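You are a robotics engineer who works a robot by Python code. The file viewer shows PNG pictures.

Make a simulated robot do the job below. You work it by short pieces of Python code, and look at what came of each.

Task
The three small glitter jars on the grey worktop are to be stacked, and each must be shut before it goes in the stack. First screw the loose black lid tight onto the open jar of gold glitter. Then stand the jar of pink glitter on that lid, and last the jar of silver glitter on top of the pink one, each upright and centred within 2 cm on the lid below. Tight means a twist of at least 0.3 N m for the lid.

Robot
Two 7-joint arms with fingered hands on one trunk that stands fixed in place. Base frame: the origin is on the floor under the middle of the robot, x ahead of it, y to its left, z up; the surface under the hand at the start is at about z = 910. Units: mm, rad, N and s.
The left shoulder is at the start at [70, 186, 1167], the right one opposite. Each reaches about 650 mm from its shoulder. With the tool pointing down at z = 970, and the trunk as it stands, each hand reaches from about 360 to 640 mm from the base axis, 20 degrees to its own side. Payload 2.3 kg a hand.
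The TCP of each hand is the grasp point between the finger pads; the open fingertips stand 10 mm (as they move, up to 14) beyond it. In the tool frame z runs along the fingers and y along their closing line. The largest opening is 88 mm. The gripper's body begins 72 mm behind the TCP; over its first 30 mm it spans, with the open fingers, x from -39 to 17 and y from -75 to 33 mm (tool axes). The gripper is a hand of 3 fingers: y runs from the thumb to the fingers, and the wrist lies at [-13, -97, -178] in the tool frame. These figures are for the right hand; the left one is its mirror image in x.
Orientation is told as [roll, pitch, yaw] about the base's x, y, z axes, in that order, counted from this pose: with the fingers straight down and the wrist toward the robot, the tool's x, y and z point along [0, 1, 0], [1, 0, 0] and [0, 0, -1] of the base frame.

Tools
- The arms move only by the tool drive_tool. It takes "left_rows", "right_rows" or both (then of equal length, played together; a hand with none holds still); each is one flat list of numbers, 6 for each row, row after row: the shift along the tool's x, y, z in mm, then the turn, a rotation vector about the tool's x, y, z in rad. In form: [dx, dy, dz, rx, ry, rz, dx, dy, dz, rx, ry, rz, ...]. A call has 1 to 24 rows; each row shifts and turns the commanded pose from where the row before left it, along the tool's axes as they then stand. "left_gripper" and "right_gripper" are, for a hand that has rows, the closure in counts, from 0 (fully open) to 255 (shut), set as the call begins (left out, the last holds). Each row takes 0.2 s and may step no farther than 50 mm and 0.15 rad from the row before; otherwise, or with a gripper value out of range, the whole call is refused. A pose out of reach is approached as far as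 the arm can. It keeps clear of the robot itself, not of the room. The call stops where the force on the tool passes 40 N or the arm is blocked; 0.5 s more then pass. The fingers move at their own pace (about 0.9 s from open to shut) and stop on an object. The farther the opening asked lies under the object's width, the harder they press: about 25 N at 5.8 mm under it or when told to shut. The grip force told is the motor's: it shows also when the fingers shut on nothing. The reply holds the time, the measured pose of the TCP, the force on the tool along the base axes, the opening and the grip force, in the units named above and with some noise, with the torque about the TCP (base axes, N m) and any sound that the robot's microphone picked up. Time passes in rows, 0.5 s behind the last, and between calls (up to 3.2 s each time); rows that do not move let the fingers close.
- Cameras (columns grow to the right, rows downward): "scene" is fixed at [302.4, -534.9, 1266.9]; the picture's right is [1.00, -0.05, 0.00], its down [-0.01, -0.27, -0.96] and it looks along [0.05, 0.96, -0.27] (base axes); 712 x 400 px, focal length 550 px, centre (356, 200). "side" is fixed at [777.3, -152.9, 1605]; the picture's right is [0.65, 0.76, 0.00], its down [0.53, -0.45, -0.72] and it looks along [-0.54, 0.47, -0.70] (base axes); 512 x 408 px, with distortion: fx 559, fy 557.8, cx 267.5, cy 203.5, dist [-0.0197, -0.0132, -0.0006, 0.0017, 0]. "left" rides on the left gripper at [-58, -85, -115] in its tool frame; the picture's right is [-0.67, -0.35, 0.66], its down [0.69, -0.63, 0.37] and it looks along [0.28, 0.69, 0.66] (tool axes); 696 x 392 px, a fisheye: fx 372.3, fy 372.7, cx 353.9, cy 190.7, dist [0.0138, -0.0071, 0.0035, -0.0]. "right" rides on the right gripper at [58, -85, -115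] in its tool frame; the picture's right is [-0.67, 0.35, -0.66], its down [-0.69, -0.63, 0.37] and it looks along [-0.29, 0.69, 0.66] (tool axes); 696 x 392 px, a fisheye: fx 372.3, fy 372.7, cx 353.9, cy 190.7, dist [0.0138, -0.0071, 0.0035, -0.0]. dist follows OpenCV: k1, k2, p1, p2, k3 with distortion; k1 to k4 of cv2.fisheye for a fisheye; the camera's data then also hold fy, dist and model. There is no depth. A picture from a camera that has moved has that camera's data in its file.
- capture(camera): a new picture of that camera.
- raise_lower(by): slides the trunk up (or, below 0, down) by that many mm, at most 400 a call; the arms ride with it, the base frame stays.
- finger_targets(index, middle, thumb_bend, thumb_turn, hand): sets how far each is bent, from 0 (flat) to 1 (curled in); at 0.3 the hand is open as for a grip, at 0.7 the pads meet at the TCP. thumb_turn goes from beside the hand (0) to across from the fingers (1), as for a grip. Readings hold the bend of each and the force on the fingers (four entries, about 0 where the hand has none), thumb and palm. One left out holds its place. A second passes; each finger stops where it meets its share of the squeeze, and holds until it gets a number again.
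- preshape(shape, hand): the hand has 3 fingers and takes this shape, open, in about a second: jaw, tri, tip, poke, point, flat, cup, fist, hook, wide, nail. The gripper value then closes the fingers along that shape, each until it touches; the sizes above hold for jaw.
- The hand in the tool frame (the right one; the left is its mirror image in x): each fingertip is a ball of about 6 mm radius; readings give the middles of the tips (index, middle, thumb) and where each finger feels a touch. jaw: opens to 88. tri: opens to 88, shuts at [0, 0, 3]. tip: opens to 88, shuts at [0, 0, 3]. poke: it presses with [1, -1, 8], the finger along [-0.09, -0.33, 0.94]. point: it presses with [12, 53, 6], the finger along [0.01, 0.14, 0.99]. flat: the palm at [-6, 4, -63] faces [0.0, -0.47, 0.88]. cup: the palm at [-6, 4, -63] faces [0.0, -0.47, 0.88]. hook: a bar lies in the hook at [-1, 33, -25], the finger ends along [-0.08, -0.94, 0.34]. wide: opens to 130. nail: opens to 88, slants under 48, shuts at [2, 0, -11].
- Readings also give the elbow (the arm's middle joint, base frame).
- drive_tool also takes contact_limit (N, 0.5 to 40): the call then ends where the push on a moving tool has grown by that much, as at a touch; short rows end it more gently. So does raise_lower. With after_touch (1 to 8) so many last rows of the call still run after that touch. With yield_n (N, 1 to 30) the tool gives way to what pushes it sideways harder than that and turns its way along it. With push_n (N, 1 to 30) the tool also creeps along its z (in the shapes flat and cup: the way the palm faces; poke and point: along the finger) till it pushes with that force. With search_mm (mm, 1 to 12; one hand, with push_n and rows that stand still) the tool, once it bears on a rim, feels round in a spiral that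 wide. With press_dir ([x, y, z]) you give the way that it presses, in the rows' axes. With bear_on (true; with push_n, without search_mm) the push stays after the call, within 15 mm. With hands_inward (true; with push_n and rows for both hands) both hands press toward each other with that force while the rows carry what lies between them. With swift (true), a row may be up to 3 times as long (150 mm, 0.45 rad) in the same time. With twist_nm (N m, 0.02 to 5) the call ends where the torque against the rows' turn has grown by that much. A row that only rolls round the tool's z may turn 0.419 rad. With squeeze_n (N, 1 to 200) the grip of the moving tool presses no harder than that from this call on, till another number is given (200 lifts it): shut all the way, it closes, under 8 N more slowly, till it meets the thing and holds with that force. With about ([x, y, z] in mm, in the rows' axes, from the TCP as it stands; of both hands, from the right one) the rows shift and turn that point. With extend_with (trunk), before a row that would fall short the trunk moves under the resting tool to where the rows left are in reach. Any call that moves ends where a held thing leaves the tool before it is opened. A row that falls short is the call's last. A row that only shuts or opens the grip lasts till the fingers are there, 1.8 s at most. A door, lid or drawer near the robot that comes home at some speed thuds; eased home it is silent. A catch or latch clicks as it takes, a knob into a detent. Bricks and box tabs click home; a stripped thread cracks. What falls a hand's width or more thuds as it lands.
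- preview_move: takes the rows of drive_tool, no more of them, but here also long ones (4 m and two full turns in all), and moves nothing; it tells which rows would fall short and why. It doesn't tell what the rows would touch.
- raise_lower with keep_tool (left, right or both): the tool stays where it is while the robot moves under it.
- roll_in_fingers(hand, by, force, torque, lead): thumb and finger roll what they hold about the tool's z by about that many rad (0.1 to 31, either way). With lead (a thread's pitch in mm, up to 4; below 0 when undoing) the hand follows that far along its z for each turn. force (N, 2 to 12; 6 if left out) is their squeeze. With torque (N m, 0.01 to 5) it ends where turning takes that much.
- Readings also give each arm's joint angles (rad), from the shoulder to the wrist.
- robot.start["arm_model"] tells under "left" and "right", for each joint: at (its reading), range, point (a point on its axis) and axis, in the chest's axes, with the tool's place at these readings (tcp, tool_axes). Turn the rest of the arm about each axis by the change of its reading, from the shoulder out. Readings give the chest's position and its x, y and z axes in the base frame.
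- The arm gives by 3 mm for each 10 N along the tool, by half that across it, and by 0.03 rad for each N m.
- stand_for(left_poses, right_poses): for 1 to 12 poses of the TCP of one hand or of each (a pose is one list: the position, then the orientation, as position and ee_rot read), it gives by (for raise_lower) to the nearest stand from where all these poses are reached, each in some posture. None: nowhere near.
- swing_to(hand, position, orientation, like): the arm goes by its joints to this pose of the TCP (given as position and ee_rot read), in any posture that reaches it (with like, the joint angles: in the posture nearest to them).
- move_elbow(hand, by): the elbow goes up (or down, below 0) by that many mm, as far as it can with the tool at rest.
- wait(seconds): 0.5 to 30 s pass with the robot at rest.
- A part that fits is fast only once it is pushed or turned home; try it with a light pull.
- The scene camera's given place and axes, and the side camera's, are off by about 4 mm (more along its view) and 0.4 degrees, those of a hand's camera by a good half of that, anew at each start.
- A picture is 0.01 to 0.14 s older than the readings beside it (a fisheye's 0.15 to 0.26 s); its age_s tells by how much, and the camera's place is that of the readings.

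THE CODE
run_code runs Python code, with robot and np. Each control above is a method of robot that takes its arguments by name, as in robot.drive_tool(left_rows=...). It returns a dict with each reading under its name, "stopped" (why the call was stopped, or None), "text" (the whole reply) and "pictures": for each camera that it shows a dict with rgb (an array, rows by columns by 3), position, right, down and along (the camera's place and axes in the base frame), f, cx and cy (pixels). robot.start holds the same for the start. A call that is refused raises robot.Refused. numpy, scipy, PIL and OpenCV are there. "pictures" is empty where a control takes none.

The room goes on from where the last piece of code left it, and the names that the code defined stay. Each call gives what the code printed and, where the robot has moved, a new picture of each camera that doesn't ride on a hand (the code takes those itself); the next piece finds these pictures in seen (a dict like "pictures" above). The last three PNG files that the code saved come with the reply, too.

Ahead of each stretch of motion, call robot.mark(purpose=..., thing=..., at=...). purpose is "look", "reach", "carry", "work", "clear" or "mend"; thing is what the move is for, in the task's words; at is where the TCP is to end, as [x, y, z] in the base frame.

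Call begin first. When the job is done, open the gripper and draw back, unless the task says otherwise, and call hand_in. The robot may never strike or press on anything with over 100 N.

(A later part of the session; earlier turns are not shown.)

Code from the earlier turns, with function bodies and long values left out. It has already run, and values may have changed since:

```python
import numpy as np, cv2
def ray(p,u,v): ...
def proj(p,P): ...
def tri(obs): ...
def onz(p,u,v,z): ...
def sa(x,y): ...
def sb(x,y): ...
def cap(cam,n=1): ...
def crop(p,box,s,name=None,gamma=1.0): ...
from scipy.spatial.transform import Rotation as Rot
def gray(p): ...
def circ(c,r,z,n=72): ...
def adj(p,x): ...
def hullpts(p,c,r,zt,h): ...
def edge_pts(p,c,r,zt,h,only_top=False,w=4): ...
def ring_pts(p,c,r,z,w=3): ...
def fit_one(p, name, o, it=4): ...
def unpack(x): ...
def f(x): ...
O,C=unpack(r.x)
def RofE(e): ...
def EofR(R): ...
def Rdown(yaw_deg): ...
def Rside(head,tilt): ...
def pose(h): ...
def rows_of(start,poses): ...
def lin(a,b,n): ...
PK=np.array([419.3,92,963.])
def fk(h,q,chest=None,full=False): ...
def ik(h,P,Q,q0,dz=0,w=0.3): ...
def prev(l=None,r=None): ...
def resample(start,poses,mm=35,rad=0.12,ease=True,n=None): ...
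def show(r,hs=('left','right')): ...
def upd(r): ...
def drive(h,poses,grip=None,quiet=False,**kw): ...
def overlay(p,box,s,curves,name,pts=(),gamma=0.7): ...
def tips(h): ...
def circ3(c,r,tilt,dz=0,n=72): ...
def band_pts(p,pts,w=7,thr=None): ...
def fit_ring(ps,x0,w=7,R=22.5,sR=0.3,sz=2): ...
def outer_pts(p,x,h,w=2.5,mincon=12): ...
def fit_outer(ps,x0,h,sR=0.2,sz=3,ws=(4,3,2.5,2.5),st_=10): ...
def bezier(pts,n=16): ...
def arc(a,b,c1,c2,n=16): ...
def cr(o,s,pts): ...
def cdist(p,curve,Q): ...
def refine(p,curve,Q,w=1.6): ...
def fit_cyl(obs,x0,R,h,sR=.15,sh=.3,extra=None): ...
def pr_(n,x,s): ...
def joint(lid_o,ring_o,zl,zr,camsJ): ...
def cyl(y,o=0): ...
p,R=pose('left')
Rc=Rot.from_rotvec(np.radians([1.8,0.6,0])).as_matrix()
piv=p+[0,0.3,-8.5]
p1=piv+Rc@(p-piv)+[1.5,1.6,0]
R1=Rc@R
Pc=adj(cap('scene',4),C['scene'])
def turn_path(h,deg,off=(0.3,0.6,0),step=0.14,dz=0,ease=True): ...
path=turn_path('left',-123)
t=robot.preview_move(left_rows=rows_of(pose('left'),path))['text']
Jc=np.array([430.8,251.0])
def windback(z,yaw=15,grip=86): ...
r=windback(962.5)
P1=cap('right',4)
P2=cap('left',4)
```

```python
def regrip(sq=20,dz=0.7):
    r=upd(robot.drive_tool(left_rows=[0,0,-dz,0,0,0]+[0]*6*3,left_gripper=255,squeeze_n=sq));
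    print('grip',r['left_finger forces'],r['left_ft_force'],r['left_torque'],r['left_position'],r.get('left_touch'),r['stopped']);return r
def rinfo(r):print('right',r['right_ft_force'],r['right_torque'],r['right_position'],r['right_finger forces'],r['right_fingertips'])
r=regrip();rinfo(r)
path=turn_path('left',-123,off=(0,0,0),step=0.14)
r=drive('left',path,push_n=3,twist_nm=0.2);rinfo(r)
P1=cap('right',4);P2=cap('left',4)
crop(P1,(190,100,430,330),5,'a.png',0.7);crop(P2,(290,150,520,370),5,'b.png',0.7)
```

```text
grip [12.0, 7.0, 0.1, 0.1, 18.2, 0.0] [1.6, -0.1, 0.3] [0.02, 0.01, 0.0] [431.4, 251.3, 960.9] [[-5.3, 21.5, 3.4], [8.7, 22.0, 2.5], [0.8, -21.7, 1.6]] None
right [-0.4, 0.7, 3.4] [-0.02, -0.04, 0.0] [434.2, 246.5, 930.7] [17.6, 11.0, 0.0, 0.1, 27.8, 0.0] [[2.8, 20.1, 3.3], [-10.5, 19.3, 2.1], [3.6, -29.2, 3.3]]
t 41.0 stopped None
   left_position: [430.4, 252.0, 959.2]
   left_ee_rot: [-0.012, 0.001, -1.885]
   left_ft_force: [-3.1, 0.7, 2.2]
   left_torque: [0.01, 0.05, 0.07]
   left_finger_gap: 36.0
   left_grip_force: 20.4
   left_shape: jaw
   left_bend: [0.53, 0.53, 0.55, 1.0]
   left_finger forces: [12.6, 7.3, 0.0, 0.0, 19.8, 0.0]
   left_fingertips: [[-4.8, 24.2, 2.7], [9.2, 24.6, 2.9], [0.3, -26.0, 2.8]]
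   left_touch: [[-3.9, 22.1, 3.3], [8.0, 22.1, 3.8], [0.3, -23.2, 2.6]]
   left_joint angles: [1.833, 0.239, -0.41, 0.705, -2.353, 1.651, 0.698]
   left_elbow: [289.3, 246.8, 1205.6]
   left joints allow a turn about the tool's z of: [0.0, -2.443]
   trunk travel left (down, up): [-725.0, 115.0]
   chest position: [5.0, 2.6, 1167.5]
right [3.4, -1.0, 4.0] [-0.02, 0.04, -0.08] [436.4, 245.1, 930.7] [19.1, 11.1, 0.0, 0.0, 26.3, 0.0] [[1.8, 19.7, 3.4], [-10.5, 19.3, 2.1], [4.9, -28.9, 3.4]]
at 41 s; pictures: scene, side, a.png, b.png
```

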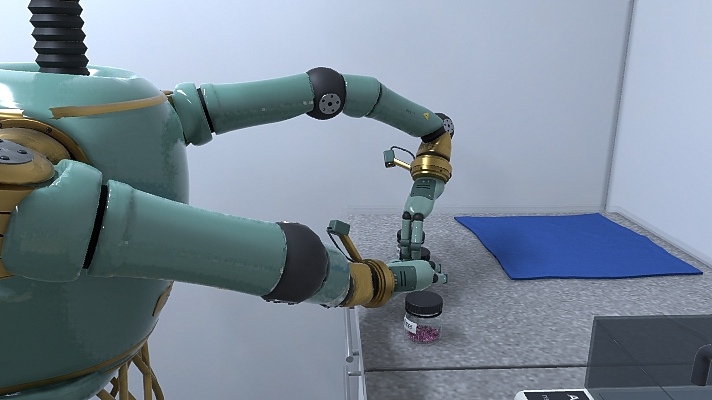

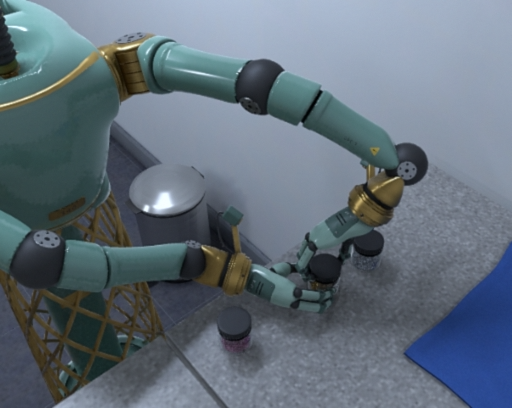

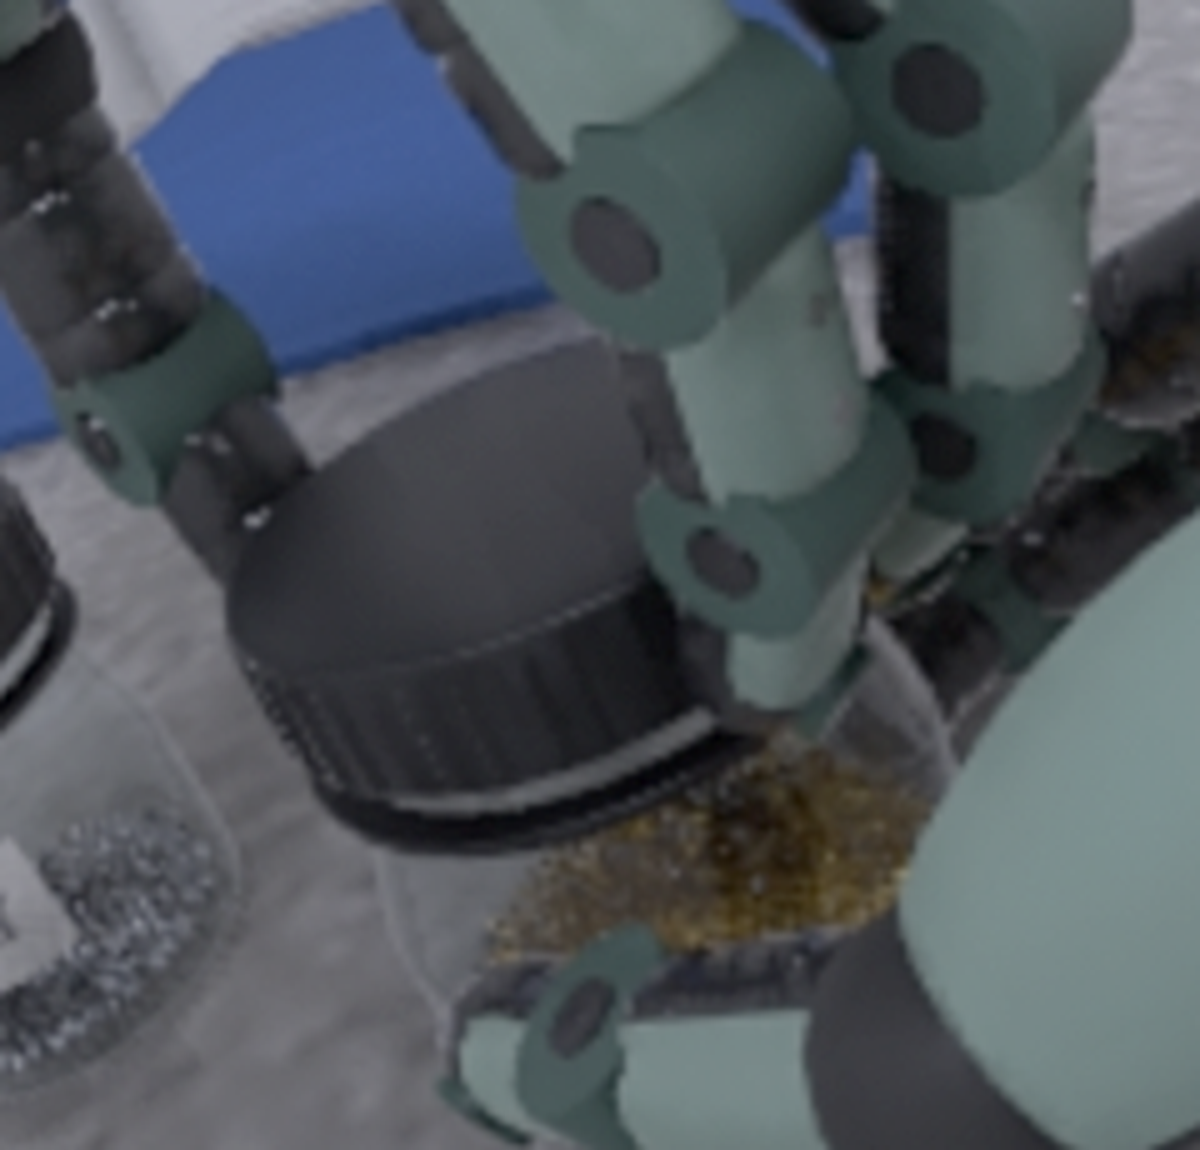

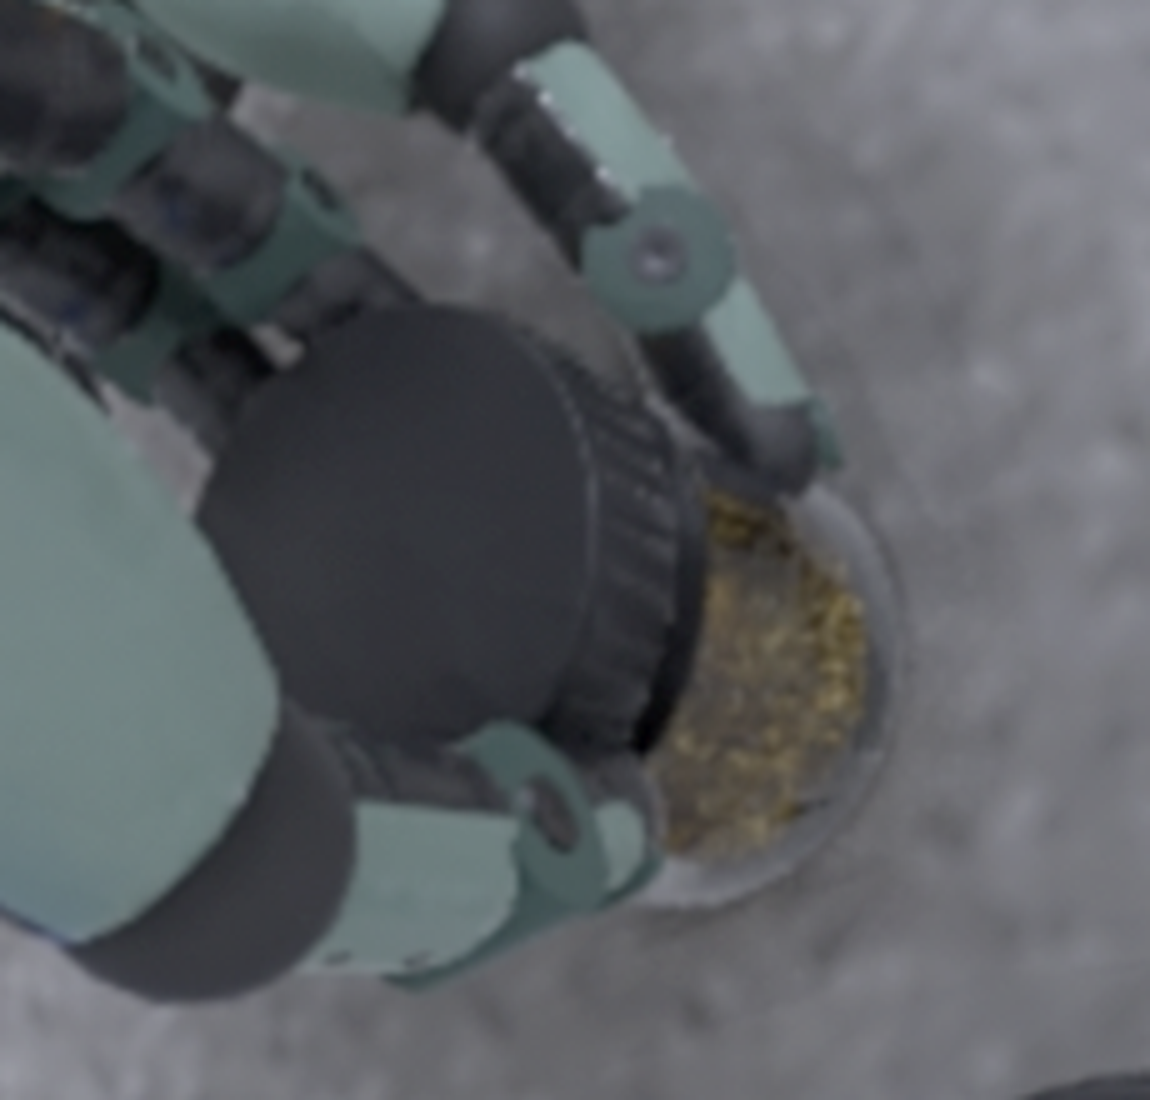

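```python
Jc=np.array([430.6,251.6])
robot.mark(purpose='work',thing='loose black lid',at=[431,251,960])
r=windback(961.2)
if r is not None and r['stopped'] is None:
    r=regrip(22,0.0);rinfo(r)
    path=turn_path('left',-120,off=(0,0,0),step=0.095);print(len(path))
    r=drive('left',path,push_n=3,twist_nm=0.25);rinfo(r)
P1=cap('right',4);P2=cap('left',4)
crop(P1,(190,100,430,330),5,'a.png',0.7);crop(P2,(290,150,520,370),5,'b.png',0.7)
```

```text
14 every row is in reach
left fingertips at the last pose, as now bent (base frame): [[456.0, 252.0, 958.0], [452.0, 266.0, 958.0], [405.0, 244.0, 958.0]]
t 45.9 stopped None
   left_position: [430.1, 250.2, 961.7]
   left_ee_rot: [-0.006, 0.003, 0.259]
   left_ft_force: [-1.3, 0.4, 0.3]
   left_torque: [-0.03, -0.02, 0.0]
   left_finger_gap: 57.7
   left_grip_force: 0.1
   left_shape: jaw
   left_bend: [0.43, 0.44, 0.44, 0.99]
   left_finger forces: [0.0, 0.0, 0.0, 0.0, 0.0, 0.0]
   left_fingertips: [[-5.1, 35.0, 3.2], [9.7, 35.4, 2.9], [0.3, -35.4, 1.6]]
   left_joint angles: [2.374, -0.178, -0.367, 2.066, -0.702, 0.379, 0.981]
   left_elbow: [241.6, 152.4, 1314.2]
   left joints allow a turn about the tool's z of: [2.269, -0.175]
   trunk travel left (down, up): [-725.0, 115.0]
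   chest position: [6.6, 2.0, 1167.9]
grip [13.5, 7.7, 0.0, 0.0, 19.6, 0.1] [0.9, 0.6, -0.2] [0.0, -0.02, -0.01] [430.5, 250.2, 961.8] [[-5.0, 22.8, 3.0], [7.3, 22.4, 2.6], [-0.2, -22.7, 1.4]] None
right [-0.1, -1.1, 4.0] [-0.02, -0.02, 0.02] [433.1, 245.6, 931.1] [18.0, 12.1, 0.0, 0.0, 28.8, 0.0] [[1.8, 19.7, 3.4], [-10.5, 19.3, 2.1], [3.9, -29.3, 2.9]]
24
t 49.5 stopped stopped in row 6 (left hand): the torque grew by the amount asked; the commanded pose is now the measured one
   left_position: [431.7, 250.1, 961.9]
   left_ee_rot: [0.002, 0.003, -0.093]
   left_ft_force: [1.2, 0.9, 0.4]
   left_torque: [0.02, -0.01, 0.25]
   left_finger_gap: 35.7
   left_grip_force: 22.3
   left_shape: jaw
   left_bend: [0.52, 0.53, 0.55, 0.99]
   left_finger forces: [15.6, 7.6, 0.0, 0.0, 21.6, 0.0]
   left_fingertips: [[-4.2, 26.5, 2.8], [10.2, 24.8, 3.6], [-2.5, -25.3, 3.7]]
   left_touch: [[-5.0, 23.1, 3.0], [8.7, 21.9, 3.2], [-1.7, -22.9, 2.1]]
   left_joint angles: [2.391, 0.033, -0.361, 2.002, -1.063, 0.463, 0.838]
   left_elbow: [243.3, 201.8, 1318.8]
   left joints allow a turn about the tool's z of: [1.92, -0.698]
   trunk travel left (down, up): [-725.0, 115.0]
   chest position: [6.4, 2.5, 1167.8]
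   stopped in row 6 (left hand): the torque grew by the amount asked; the commanded pose is now the measured one
right [-0.3, -0.5, 1.1] [-0.02, -0.03, -0.26] [435.0, 245.5, 931.4] [17.1, 12.2, 0.0, 0.1, 28.1, 0.0] [[1.8, 19.7, 3.4], [-10.5, 19.3, 2.1], [3.9, -29.3, 2.9]]
at 50 s; pictures: scene, side, a.png, b.png
```

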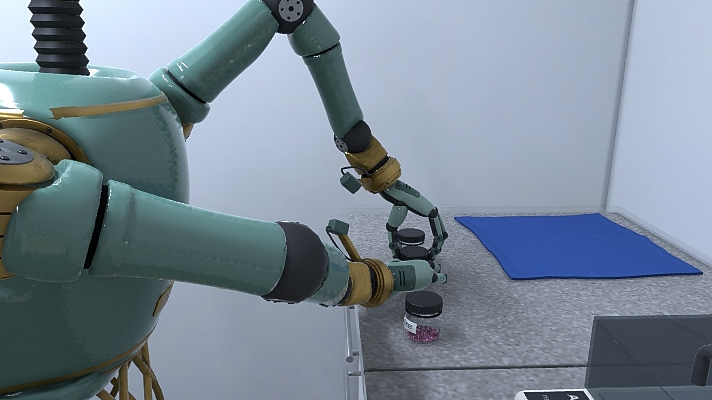

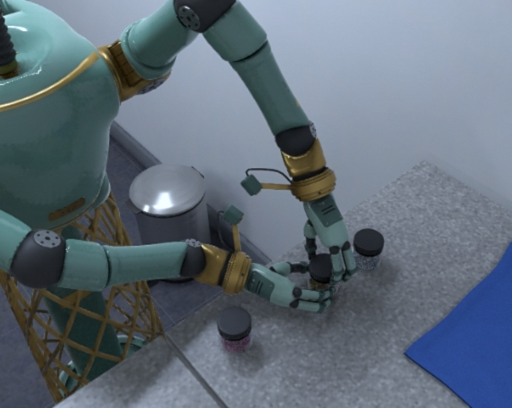

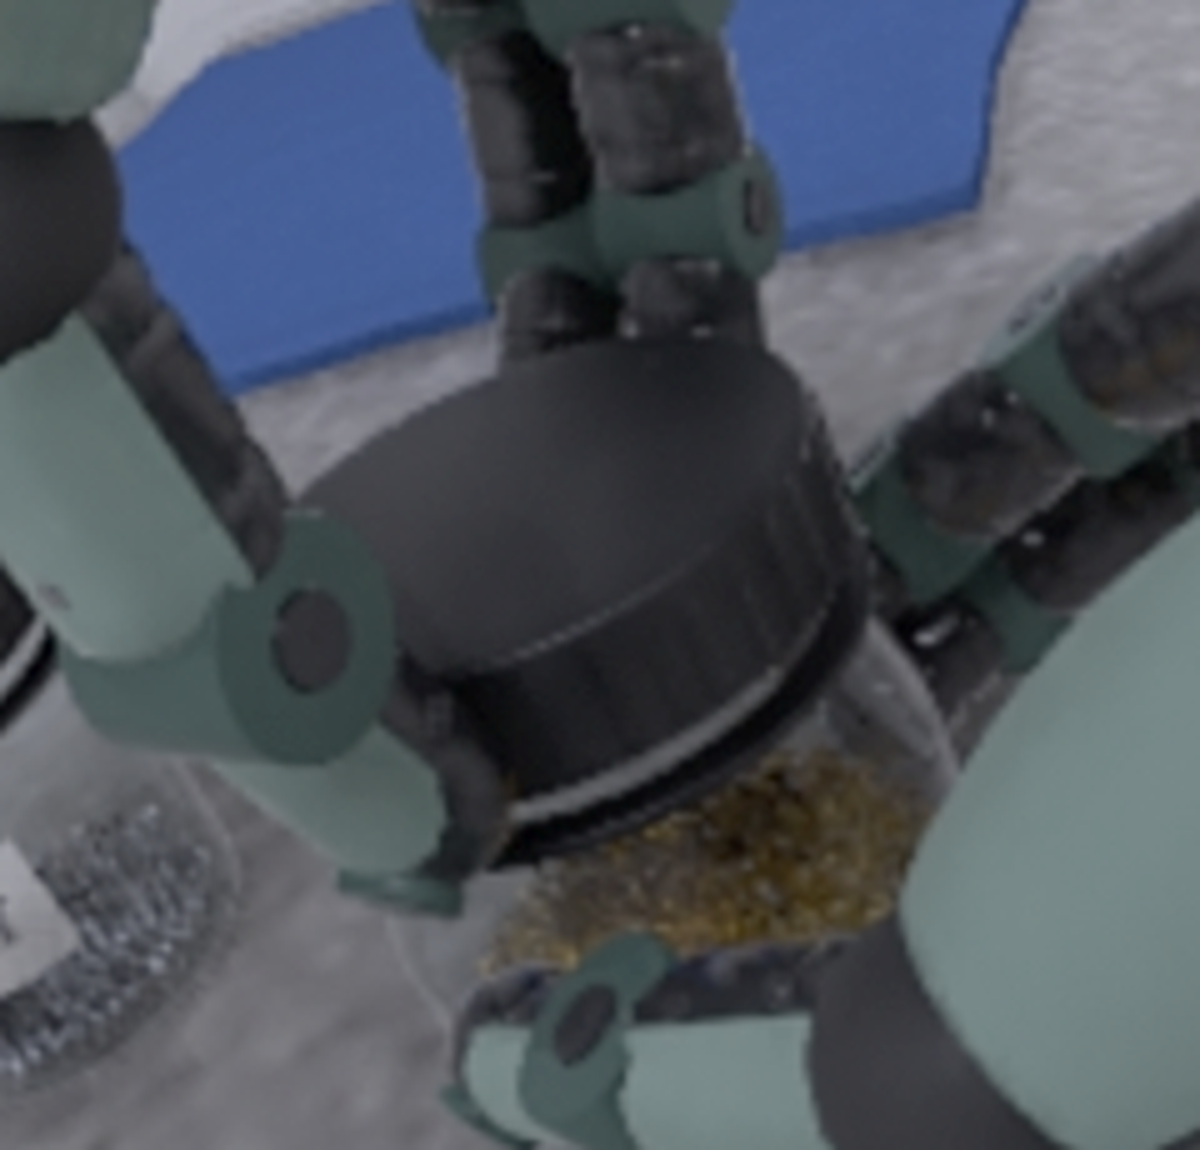

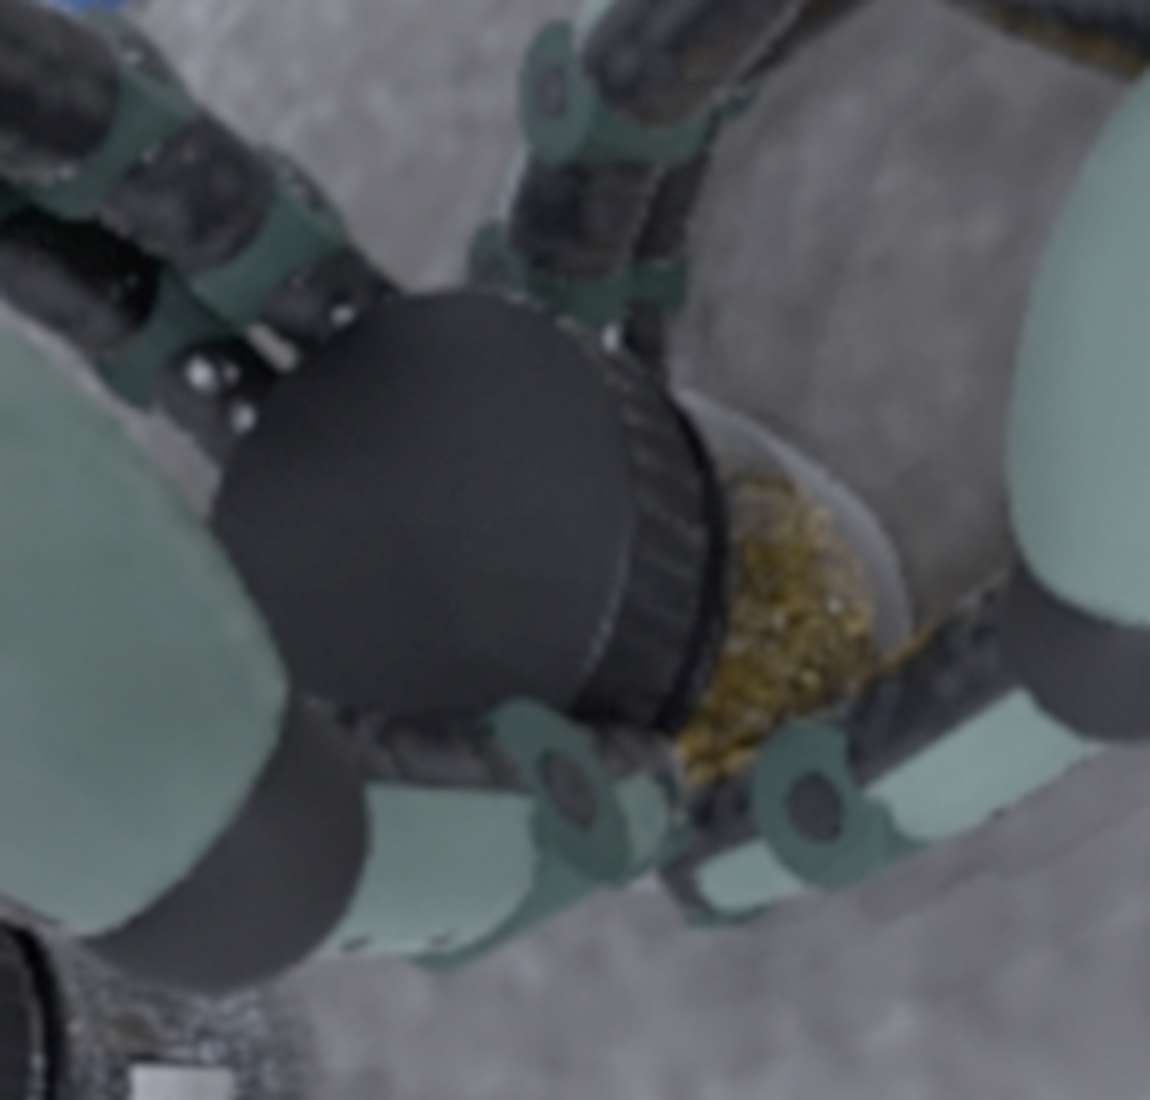

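```python
rows=[0,0,0,0,0,0.025]*14
r=upd(robot.drive_tool(left_rows=rows,twist_nm=0.2));show(r,('left',));rinfo(r)
P1b=cap('right',4);P2b=cap('left',4)
crop(P1b,(190,100,430,330),5,'a.png',0.7);crop(P2b,(290,150,520,370),5,'b.png',0.7)
```

```text
t 53.3 stopped stopped in row 10 (left hand): the torque grew by the amount asked; the commanded pose is now the measured one
   left_position: [431.6, 250.1, 961.8]
   left_ee_rot: [0.0, 0.001, -0.298]
   left_ft_force: [0.2, -1.2, -0.5]
   left_torque: [0.01, -0.02, 0.41]
   left_finger_gap: 35.3
   left_grip_force: 21.6
   left_shape: jaw
   left_bend: [0.52, 0.53, 0.55, 1.0]
   left_finger forces: [11.8, 10.3, 0.0, 0.0, 21.7, 0.0]
   left_fingertips: [[-5.6, 25.5, 2.8], [10.2, 24.8, 3.6], [0.1, -26.2, 1.8]]
   left_touch: [[-4.9, 23.1, 2.7], [7.9, 22.0, 2.4], [0.1, -21.7, 2.1]]
   left_joint angles: [2.393, 0.143, -0.353, 1.934, -1.356, 0.501, 0.857]
   left_elbow: [240.6, 228.6, 1316.8]
   left joints allow a turn about the tool's z of: [1.745, -0.873]
   trunk travel left (down, up): [-725.0, 115.0]
   chest position: [5.4, 2.8, 1169.3]
   stopped in row 10 (left hand): the torque grew by the amount asked; the commanded pose is now the measured one
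right [0.8, 1.2, 1.3] [-0.07, 0.09, -0.41] [435.2, 244.1, 931.8] [17.2, 11.2, 0.0, 0.0, 26.6, 0.1] [[4.0, 19.2, 4.0], [-10.5, 19.3, 2.1], [4.6, -29.1, 3.2]]
at 53 s; pictures: scene, side, a.png, b.png
```

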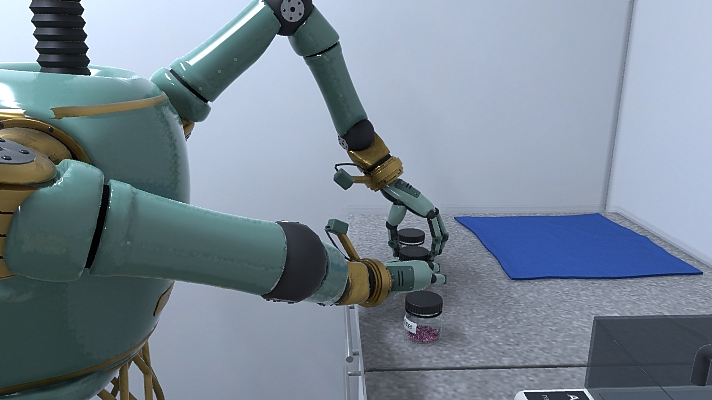

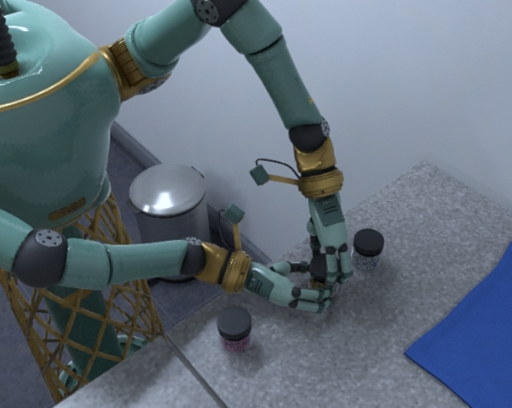

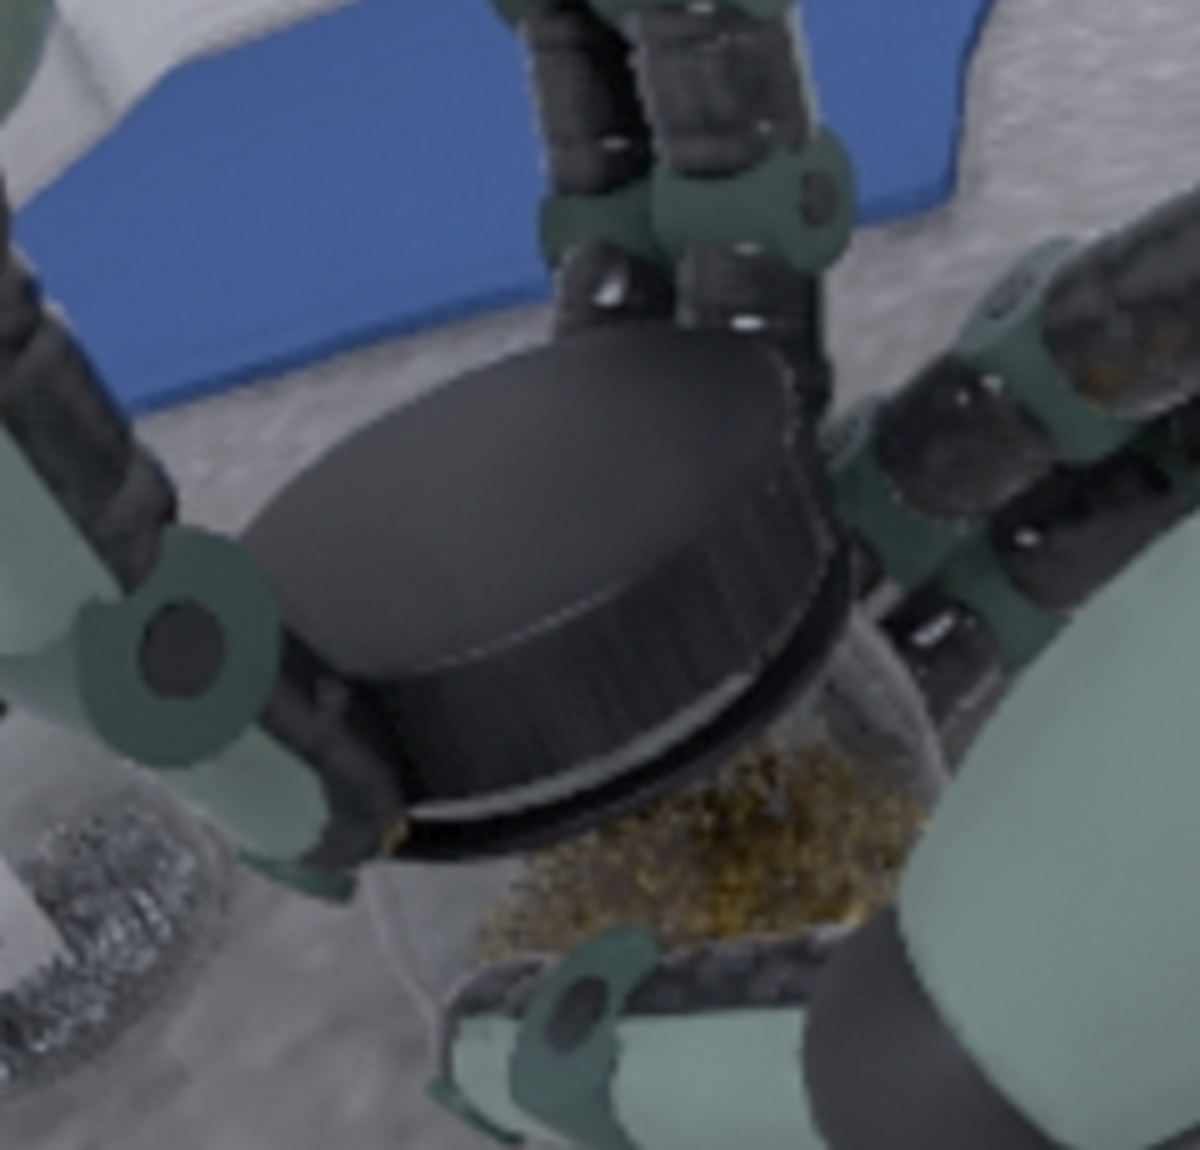

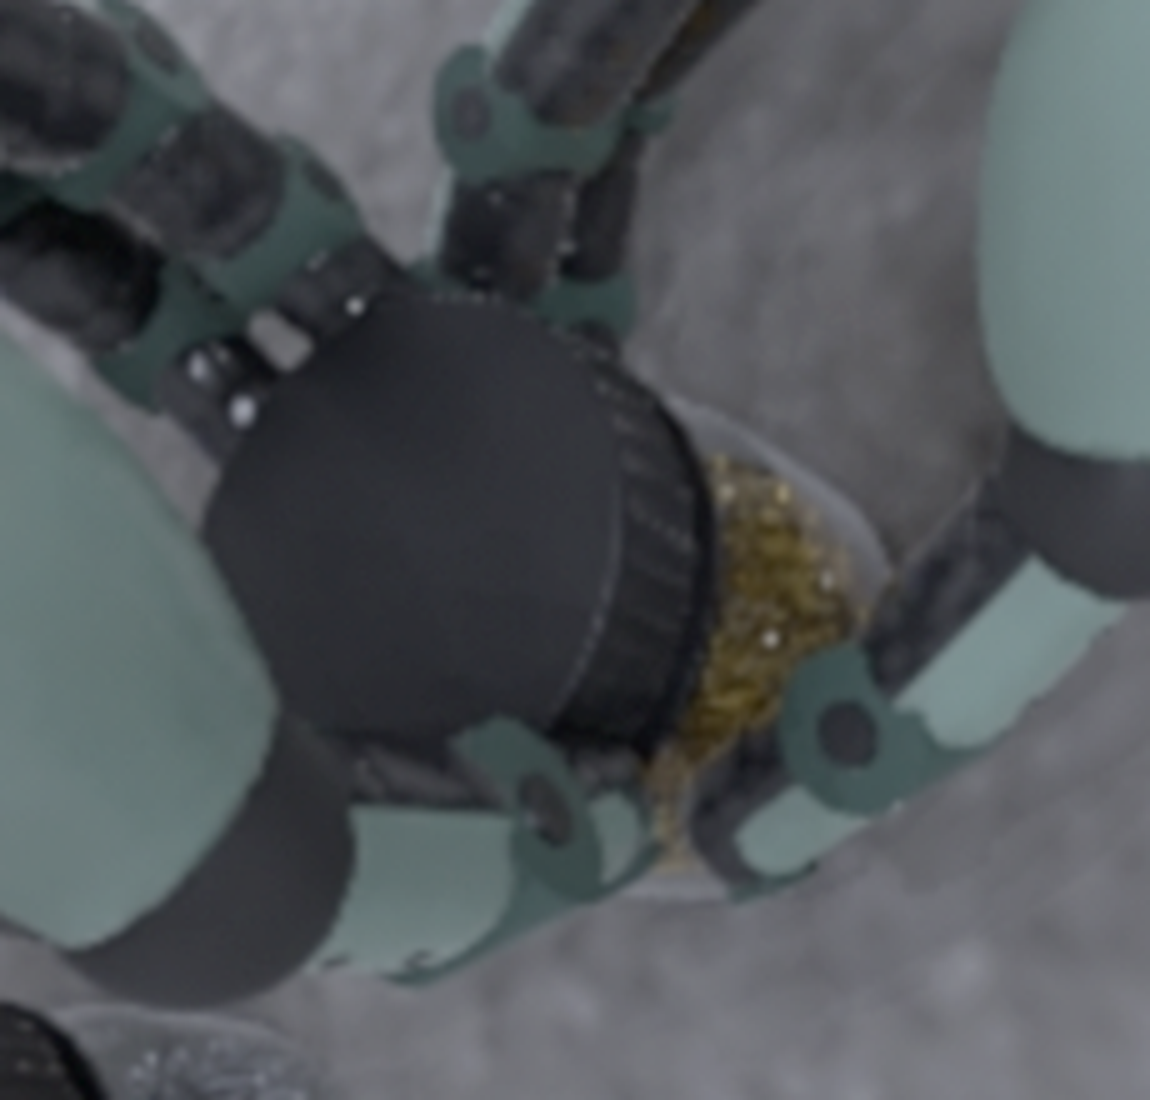

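```python
pl,Rl_=pose('left');pr,Rr_=pose('right')
YP=-30
lup=(np.array([433,250,1045.]),Rdown(-25))
lpath=[(pl,Rl_)]*2+resample((pl,Rl_),[(pl+[0,0,25],Rl_),lup],22,0.1)
rest=(np.array([450,-50,1095.]),Rside(42,28))
rmid=(pr+[-1,-14,55],Rr_)
rpath=[(pr,Rr_)]*3+resample((pr,Rr_),[(pr+[0,-2,15],Rr_)]+arc((pr+[0,-2,15],Rr_),rest,pr+[0,-10,110],np.array([450,90,1085.])),30,0.1)
print(len(lpath),len(rpath))
for p,R in rpath[3:]:
    low=[p+R@np.array(t) for t in [(-53,-45,-103),(-24,30,-72),(-15,45,3),(-6,-45,3)]]
    print(p.round(),'cuff',low[0].round(),'knuckle',low[1].round())
pk_pre=(np.r_[PK[:2],1000.],Rdown(YP));pk=(np.r_[PK[:2],960.],Rdown(YP));pl2=(np.array([431,251,1013.]),Rdown(YP))
lp=[lup]*1+[lup]*(len(rpath)-1)+[pk_pre,pk,pk_pre,pl2]
prev(l=lp,r=rpath+[rest]*4)
```

```text
8 17
[435. 242. 946.] cuff [367. 139. 934.] knuckle [447. 162. 955.]
[436. 235. 974.] cuff [365. 133. 962.] knuckle [446. 155. 983.]
[437. 220. 999.] cuff [361. 122. 988.] knuckle [ 443.  140. 1008.]
[ 439.  200. 1020.] cuff [ 356.  108. 1010.] knuckle [ 440.  119. 1029.]
[ 440.  176. 1037.] cuff [ 351.   90. 1029.] knuckle [ 435.   96. 1046.]
[ 442.  151. 1050.] cuff [ 346.   72. 1044.] knuckle [ 431.   70. 1060.]
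[ 444.  124. 1061.] cuff [ 343.   52. 1057.] knuckle [ 427.   45. 1072.]
[ 446.   96. 1070.] cuff [ 339.   32. 1067.] knuckle [ 423.   18. 1081.]
[ 447.   68. 1078.] cuff [ 337.   10. 1076.] knuckle [ 420.   -8. 1089.]
[ 448.   40. 1084.] cuff [ 336.  -13. 1083.] knuckle [ 418.  -35. 1095.]
[ 449.   11. 1088.] cuff [ 335.  -37. 1089.] knuckle [ 416.  -63. 1101.]
[ 450.  -18. 1092.] cuff [ 334.  -63. 1093.] knuckle [ 415.  -91. 1105.]
[ 450.  -40. 1094.] cuff [ 334.  -84. 1096.] knuckle [ 415. -112. 1107.]
[ 450.  -50. 1095.] cuff [ 334.  -94. 1097.] knuckle [ 414. -122. 1108.]
every row is in reach
at 53 s; pictures: scene, side
```

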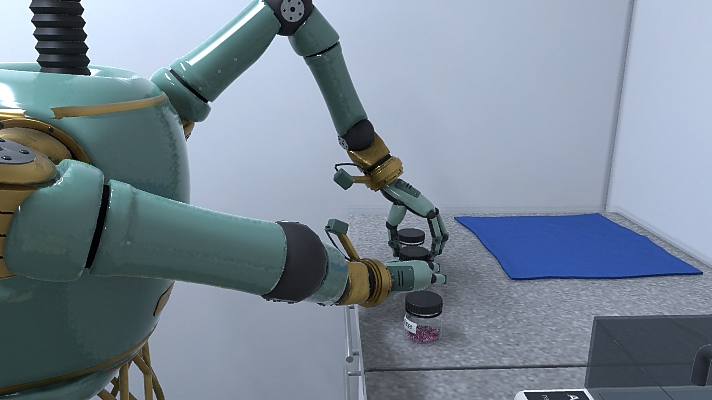

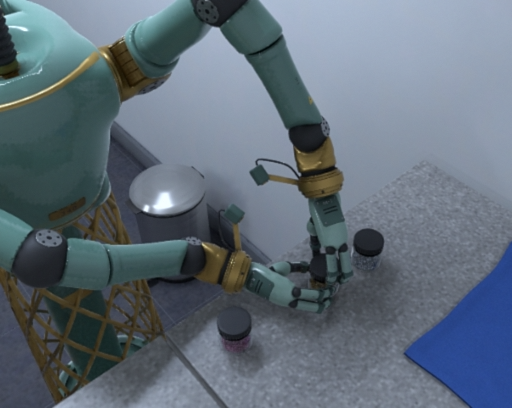

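```python
robot.mark(purpose='clear',thing='loose black lid',at=[433,250,1045])
r=drive('left',[(pl,Rl_)]+lpath,grip=62);rinfo(r)
if r['stopped'] is None:
    pr,Rr_=pose('right')
    rpath=[(pr,Rr_)]*3+resample((pr,Rr_),[(pr+[0,-2,15],Rr_)]+arc((pr+[0,-2,15],Rr_),rest,pr+[0,-10,110],np.array([450,90,1085.])),30,0.1)
    robot.mark(purpose='clear',thing='jar of gold glitter',at=[450,-50,1095])
    r=drive('right',rpath,grip=30)
P2=cap('left',6);Pc=adj(cap('scene',4),C['scene']);Ps=adj(cap('side',4),C['side'])
crop(P2,(0,0,696,392),2,'a.png',0.7);crop(Pc,(370,200,480,360),7,'b.png',0.7)
```

```text
t 56.3 stopped None
   left_position: [433.7, 250.8, 1042.8]
   left_ee_rot: [-0.002, 0.004, -0.448]
   left_ft_force: [0.0, -0.5, -0.1]
   left_torque: [0.0, 0.01, -0.03]
   left_finger_gap: 66.9
   left_grip_force: 0.0
   left_shape: jaw
   left_bend: [0.4, 0.4, 0.4, 0.99]
   left_finger forces: [0.0, 0.0, 0.0, 0.1, 0.1, 0.1]
   left_fingertips: [[-6.0, 38.3, 3.3], [9.5, 38.3, 3.7], [0.1, -41.2, 2.0]]
   left_joint angles: [2.578, 0.021, -0.504, 1.827, -1.887, 0.75, 1.344]
   left_elbow: [208.7, 202.4, 1352.9]
   left joints allow a turn about the tool's z of: [1.396, -0.698]
   trunk travel left (down, up): [-725.0, 115.0]
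   chest position: [5.3, 2.5, 1169.3]
right [-0.1, -1.6, -0.3] [-0.02, -0.02, -0.02] [435.0, 244.0, 931.8] [16.9, 8.9, 0.1, 0.1, 26.1, 0.0] [[6.0, 19.4, 3.9], [-9.0, 18.3, 4.1], [4.6, -29.1, 3.2]]
t 61.9 stopped None
   right_position: [448.1, -50.0, 1093.9]
   right_ee_rot: [1.09, -0.001, -0.836]
   right_ft_force: [0.7, -0.7, -0.4]
   right_torque: [-0.02, -0.03, -0.01]
   right_finger_gap: 77.4
   right_grip_force: 0.0
   right_shape: jaw
   right_bend: [0.34, 0.35, 0.35, 0.98]
   right_finger forces: [0.1, 0.1, 0.1, 0.0, 0.1, 0.1]
   right_fingertips: [[5.1, 44.8, 4.1], [-9.2, 44.9, 3.4], [0.3, -46.5, 2.2]]
   right_joint angles: [1.745, 0.606, 1.381, 2.363, 0.429, 1.639, -0.099]
   right_elbow: [269.8, -300.5, 1200.5]
   right joints allow a turn about the tool's z of: [5.411, -5.236]
   trunk travel left (down, up): [-725.0, 115.0]
   chest position: [5.2, 0.4, 1168.4]
at 62 s; pictures: scene, side, a.png, b.png
```

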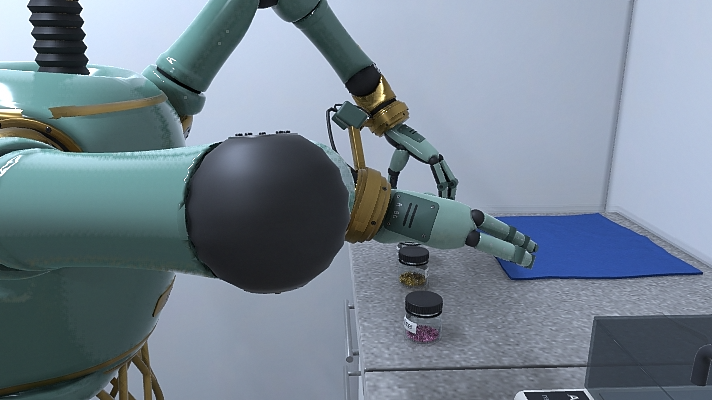

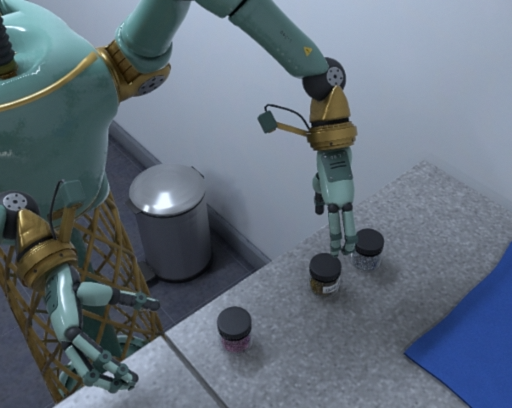

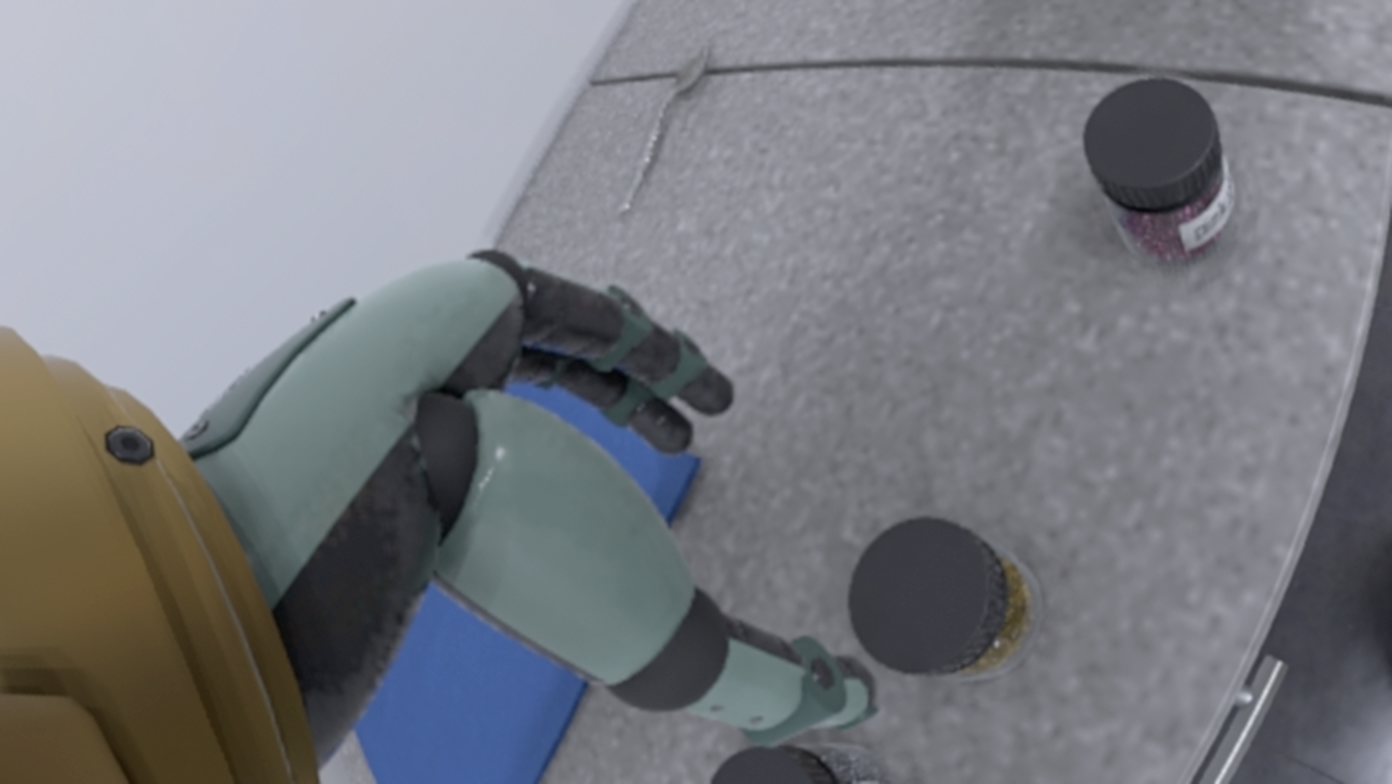

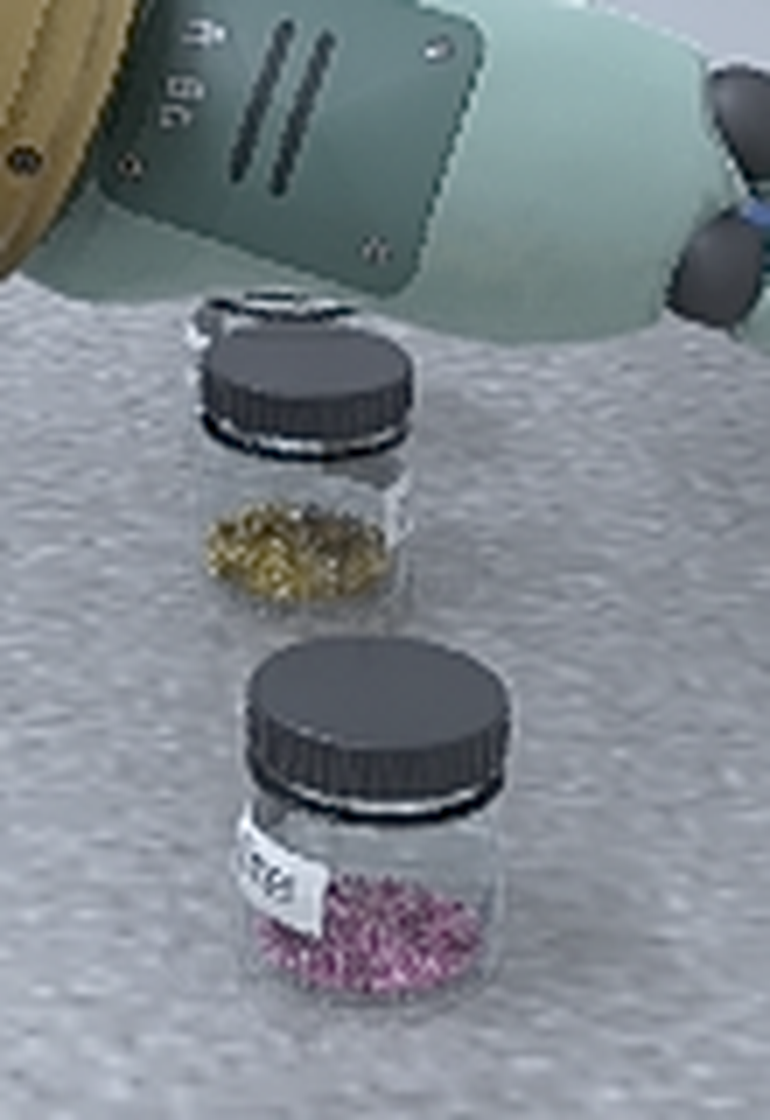

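```python
for nm,g0 in (('gold',[431,251,963,23,10]),('pink',[419,92,963,23,10])):
    for cn,p in (('left',P2),('side',Ps),('scene',Pc)):
        o,E,s=fit_one(p,nm+'x',g0,it=6);print(nm,cn,np.round(o,1),len(E),round(s,2))
print(pose('left')[0],P2['position']-pose('left')[1]@np.array([-57.3,-84.6,-115.3]))
```

```text
gold left [429.9 252.6 963.   23.   10. ] 43 0.19
gold side [430.5 255.4 963.   23.3  10. ] 37 0.51
gold scene [431.2 258.1 963.   23.   10. ] 27 0.9
pink left [418.4  90.7 963.   23.   10. ] 40 0.28
pink side [419.2  92.1 963.   23.4  10. ] 39 0.14
pink scene [419.3  92.3 963.   23.1  10. ] 29 0.13
[ 433.4  250.2 1043.4] [ 431.75490776  249.89202723 1043.14815489]
at 62 s; pictures: none, as the robot has not moved
```

```python
GD=np.array([430.7,253.3,963.]);PK=np.array([419,91.5,963.])
RP=Rdown(-30);p,R=pose('left')
tg=np.r_[PK[:2],961.]-RP@np.array([0.5,0.5,0])
path=resample((p,R),arc((p,R),(tg+[0,0,18],RP),p+[-5,-70,0],tg+[0,0,90]),26,0.1)+[(tg+[0,0,d],RP) for d in (9,3,0)]
print(len(path),[x[0].round().tolist() for x in path])
t=robot.preview_move(left_rows=rows_of((p,R),path))['text'];print(t)
if 'every row' in t:
    robot.mark(purpose='reach',thing='jar of pink glitter',at=[round(float(v)) for v in tg])
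    r=drive('left',path)
    P2=cap('left',4);o,E,s=fit_one(P2,'x',[419,91.5,963,23,10],it=4);print(np.round(o,1),s)
    overlay(P2,(290,150,520,370),4,[circ(PK,23,963)],'a.png',tips('left'))
    Pc=adj(cap('scene',4),C['scene']);overlay(Pc,(370,240,480,360),7,[],'b.png',tips('left'))
```

```text
12 [[432.0, 237.0, 1043.0], [430.0, 212.0, 1044.0], [428.0, 187.0, 1043.0], [426.0, 161.0, 1041.0], [423.0, 136.0, 1036.0], [421.0, 113.0, 1025.0], [419.0, 97.0, 1006.0], [418.0, 92.0, 988.0], [418.0, 91.0, 979.0], [418.0, 91.0, 970.0], [418.0, 91.0, 964.0], [418.0, 91.0, 961.0]]
every row is in reach
left fingertips at the last pose, as now bent (base frame): [[448.0, 68.0, 957.0], [455.0, 81.0, 957.0], [382.0, 113.0, 959.0]]
t 65.3 stopped None
   left_position: [418.3, 91.9, 961.7]
   left_ee_rot: [0.002, 0.0, -0.528]
   left_ft_force: [0.2, 0.9, 0.9]
   left_torque: [0.04, -0.01, -0.01]
   left_finger_gap: 66.9
   left_grip_force: 0.0
   left_shape: jaw
   left_bend: [0.4, 0.4, 0.4, 0.99]
   left_finger forces: [0.0, 0.0, 0.0, 0.0, 0.0, 0.0]
   left_fingertips: [[-6.0, 38.3, 3.3], [9.5, 38.3, 3.7], [0.1, -41.2, 2.0]]
   left_joint angles: [2.445, -0.218, 0.005, 2.046, -0.972, 0.438, 0.712]
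   left_elbow: [229.3, 135.6, 1323.7]
   left joints allow a turn about the tool's z of: [2.094, 0.0]
   trunk travel left (down, up): [-725.0, 115.0]
   chest position: [5.6, -0.4, 1169.1]
[416.9  90.8 963.   23.1  10. ] 0.2601759944087703
at 65 s; pictures: scene, side, a.png, b.png
```

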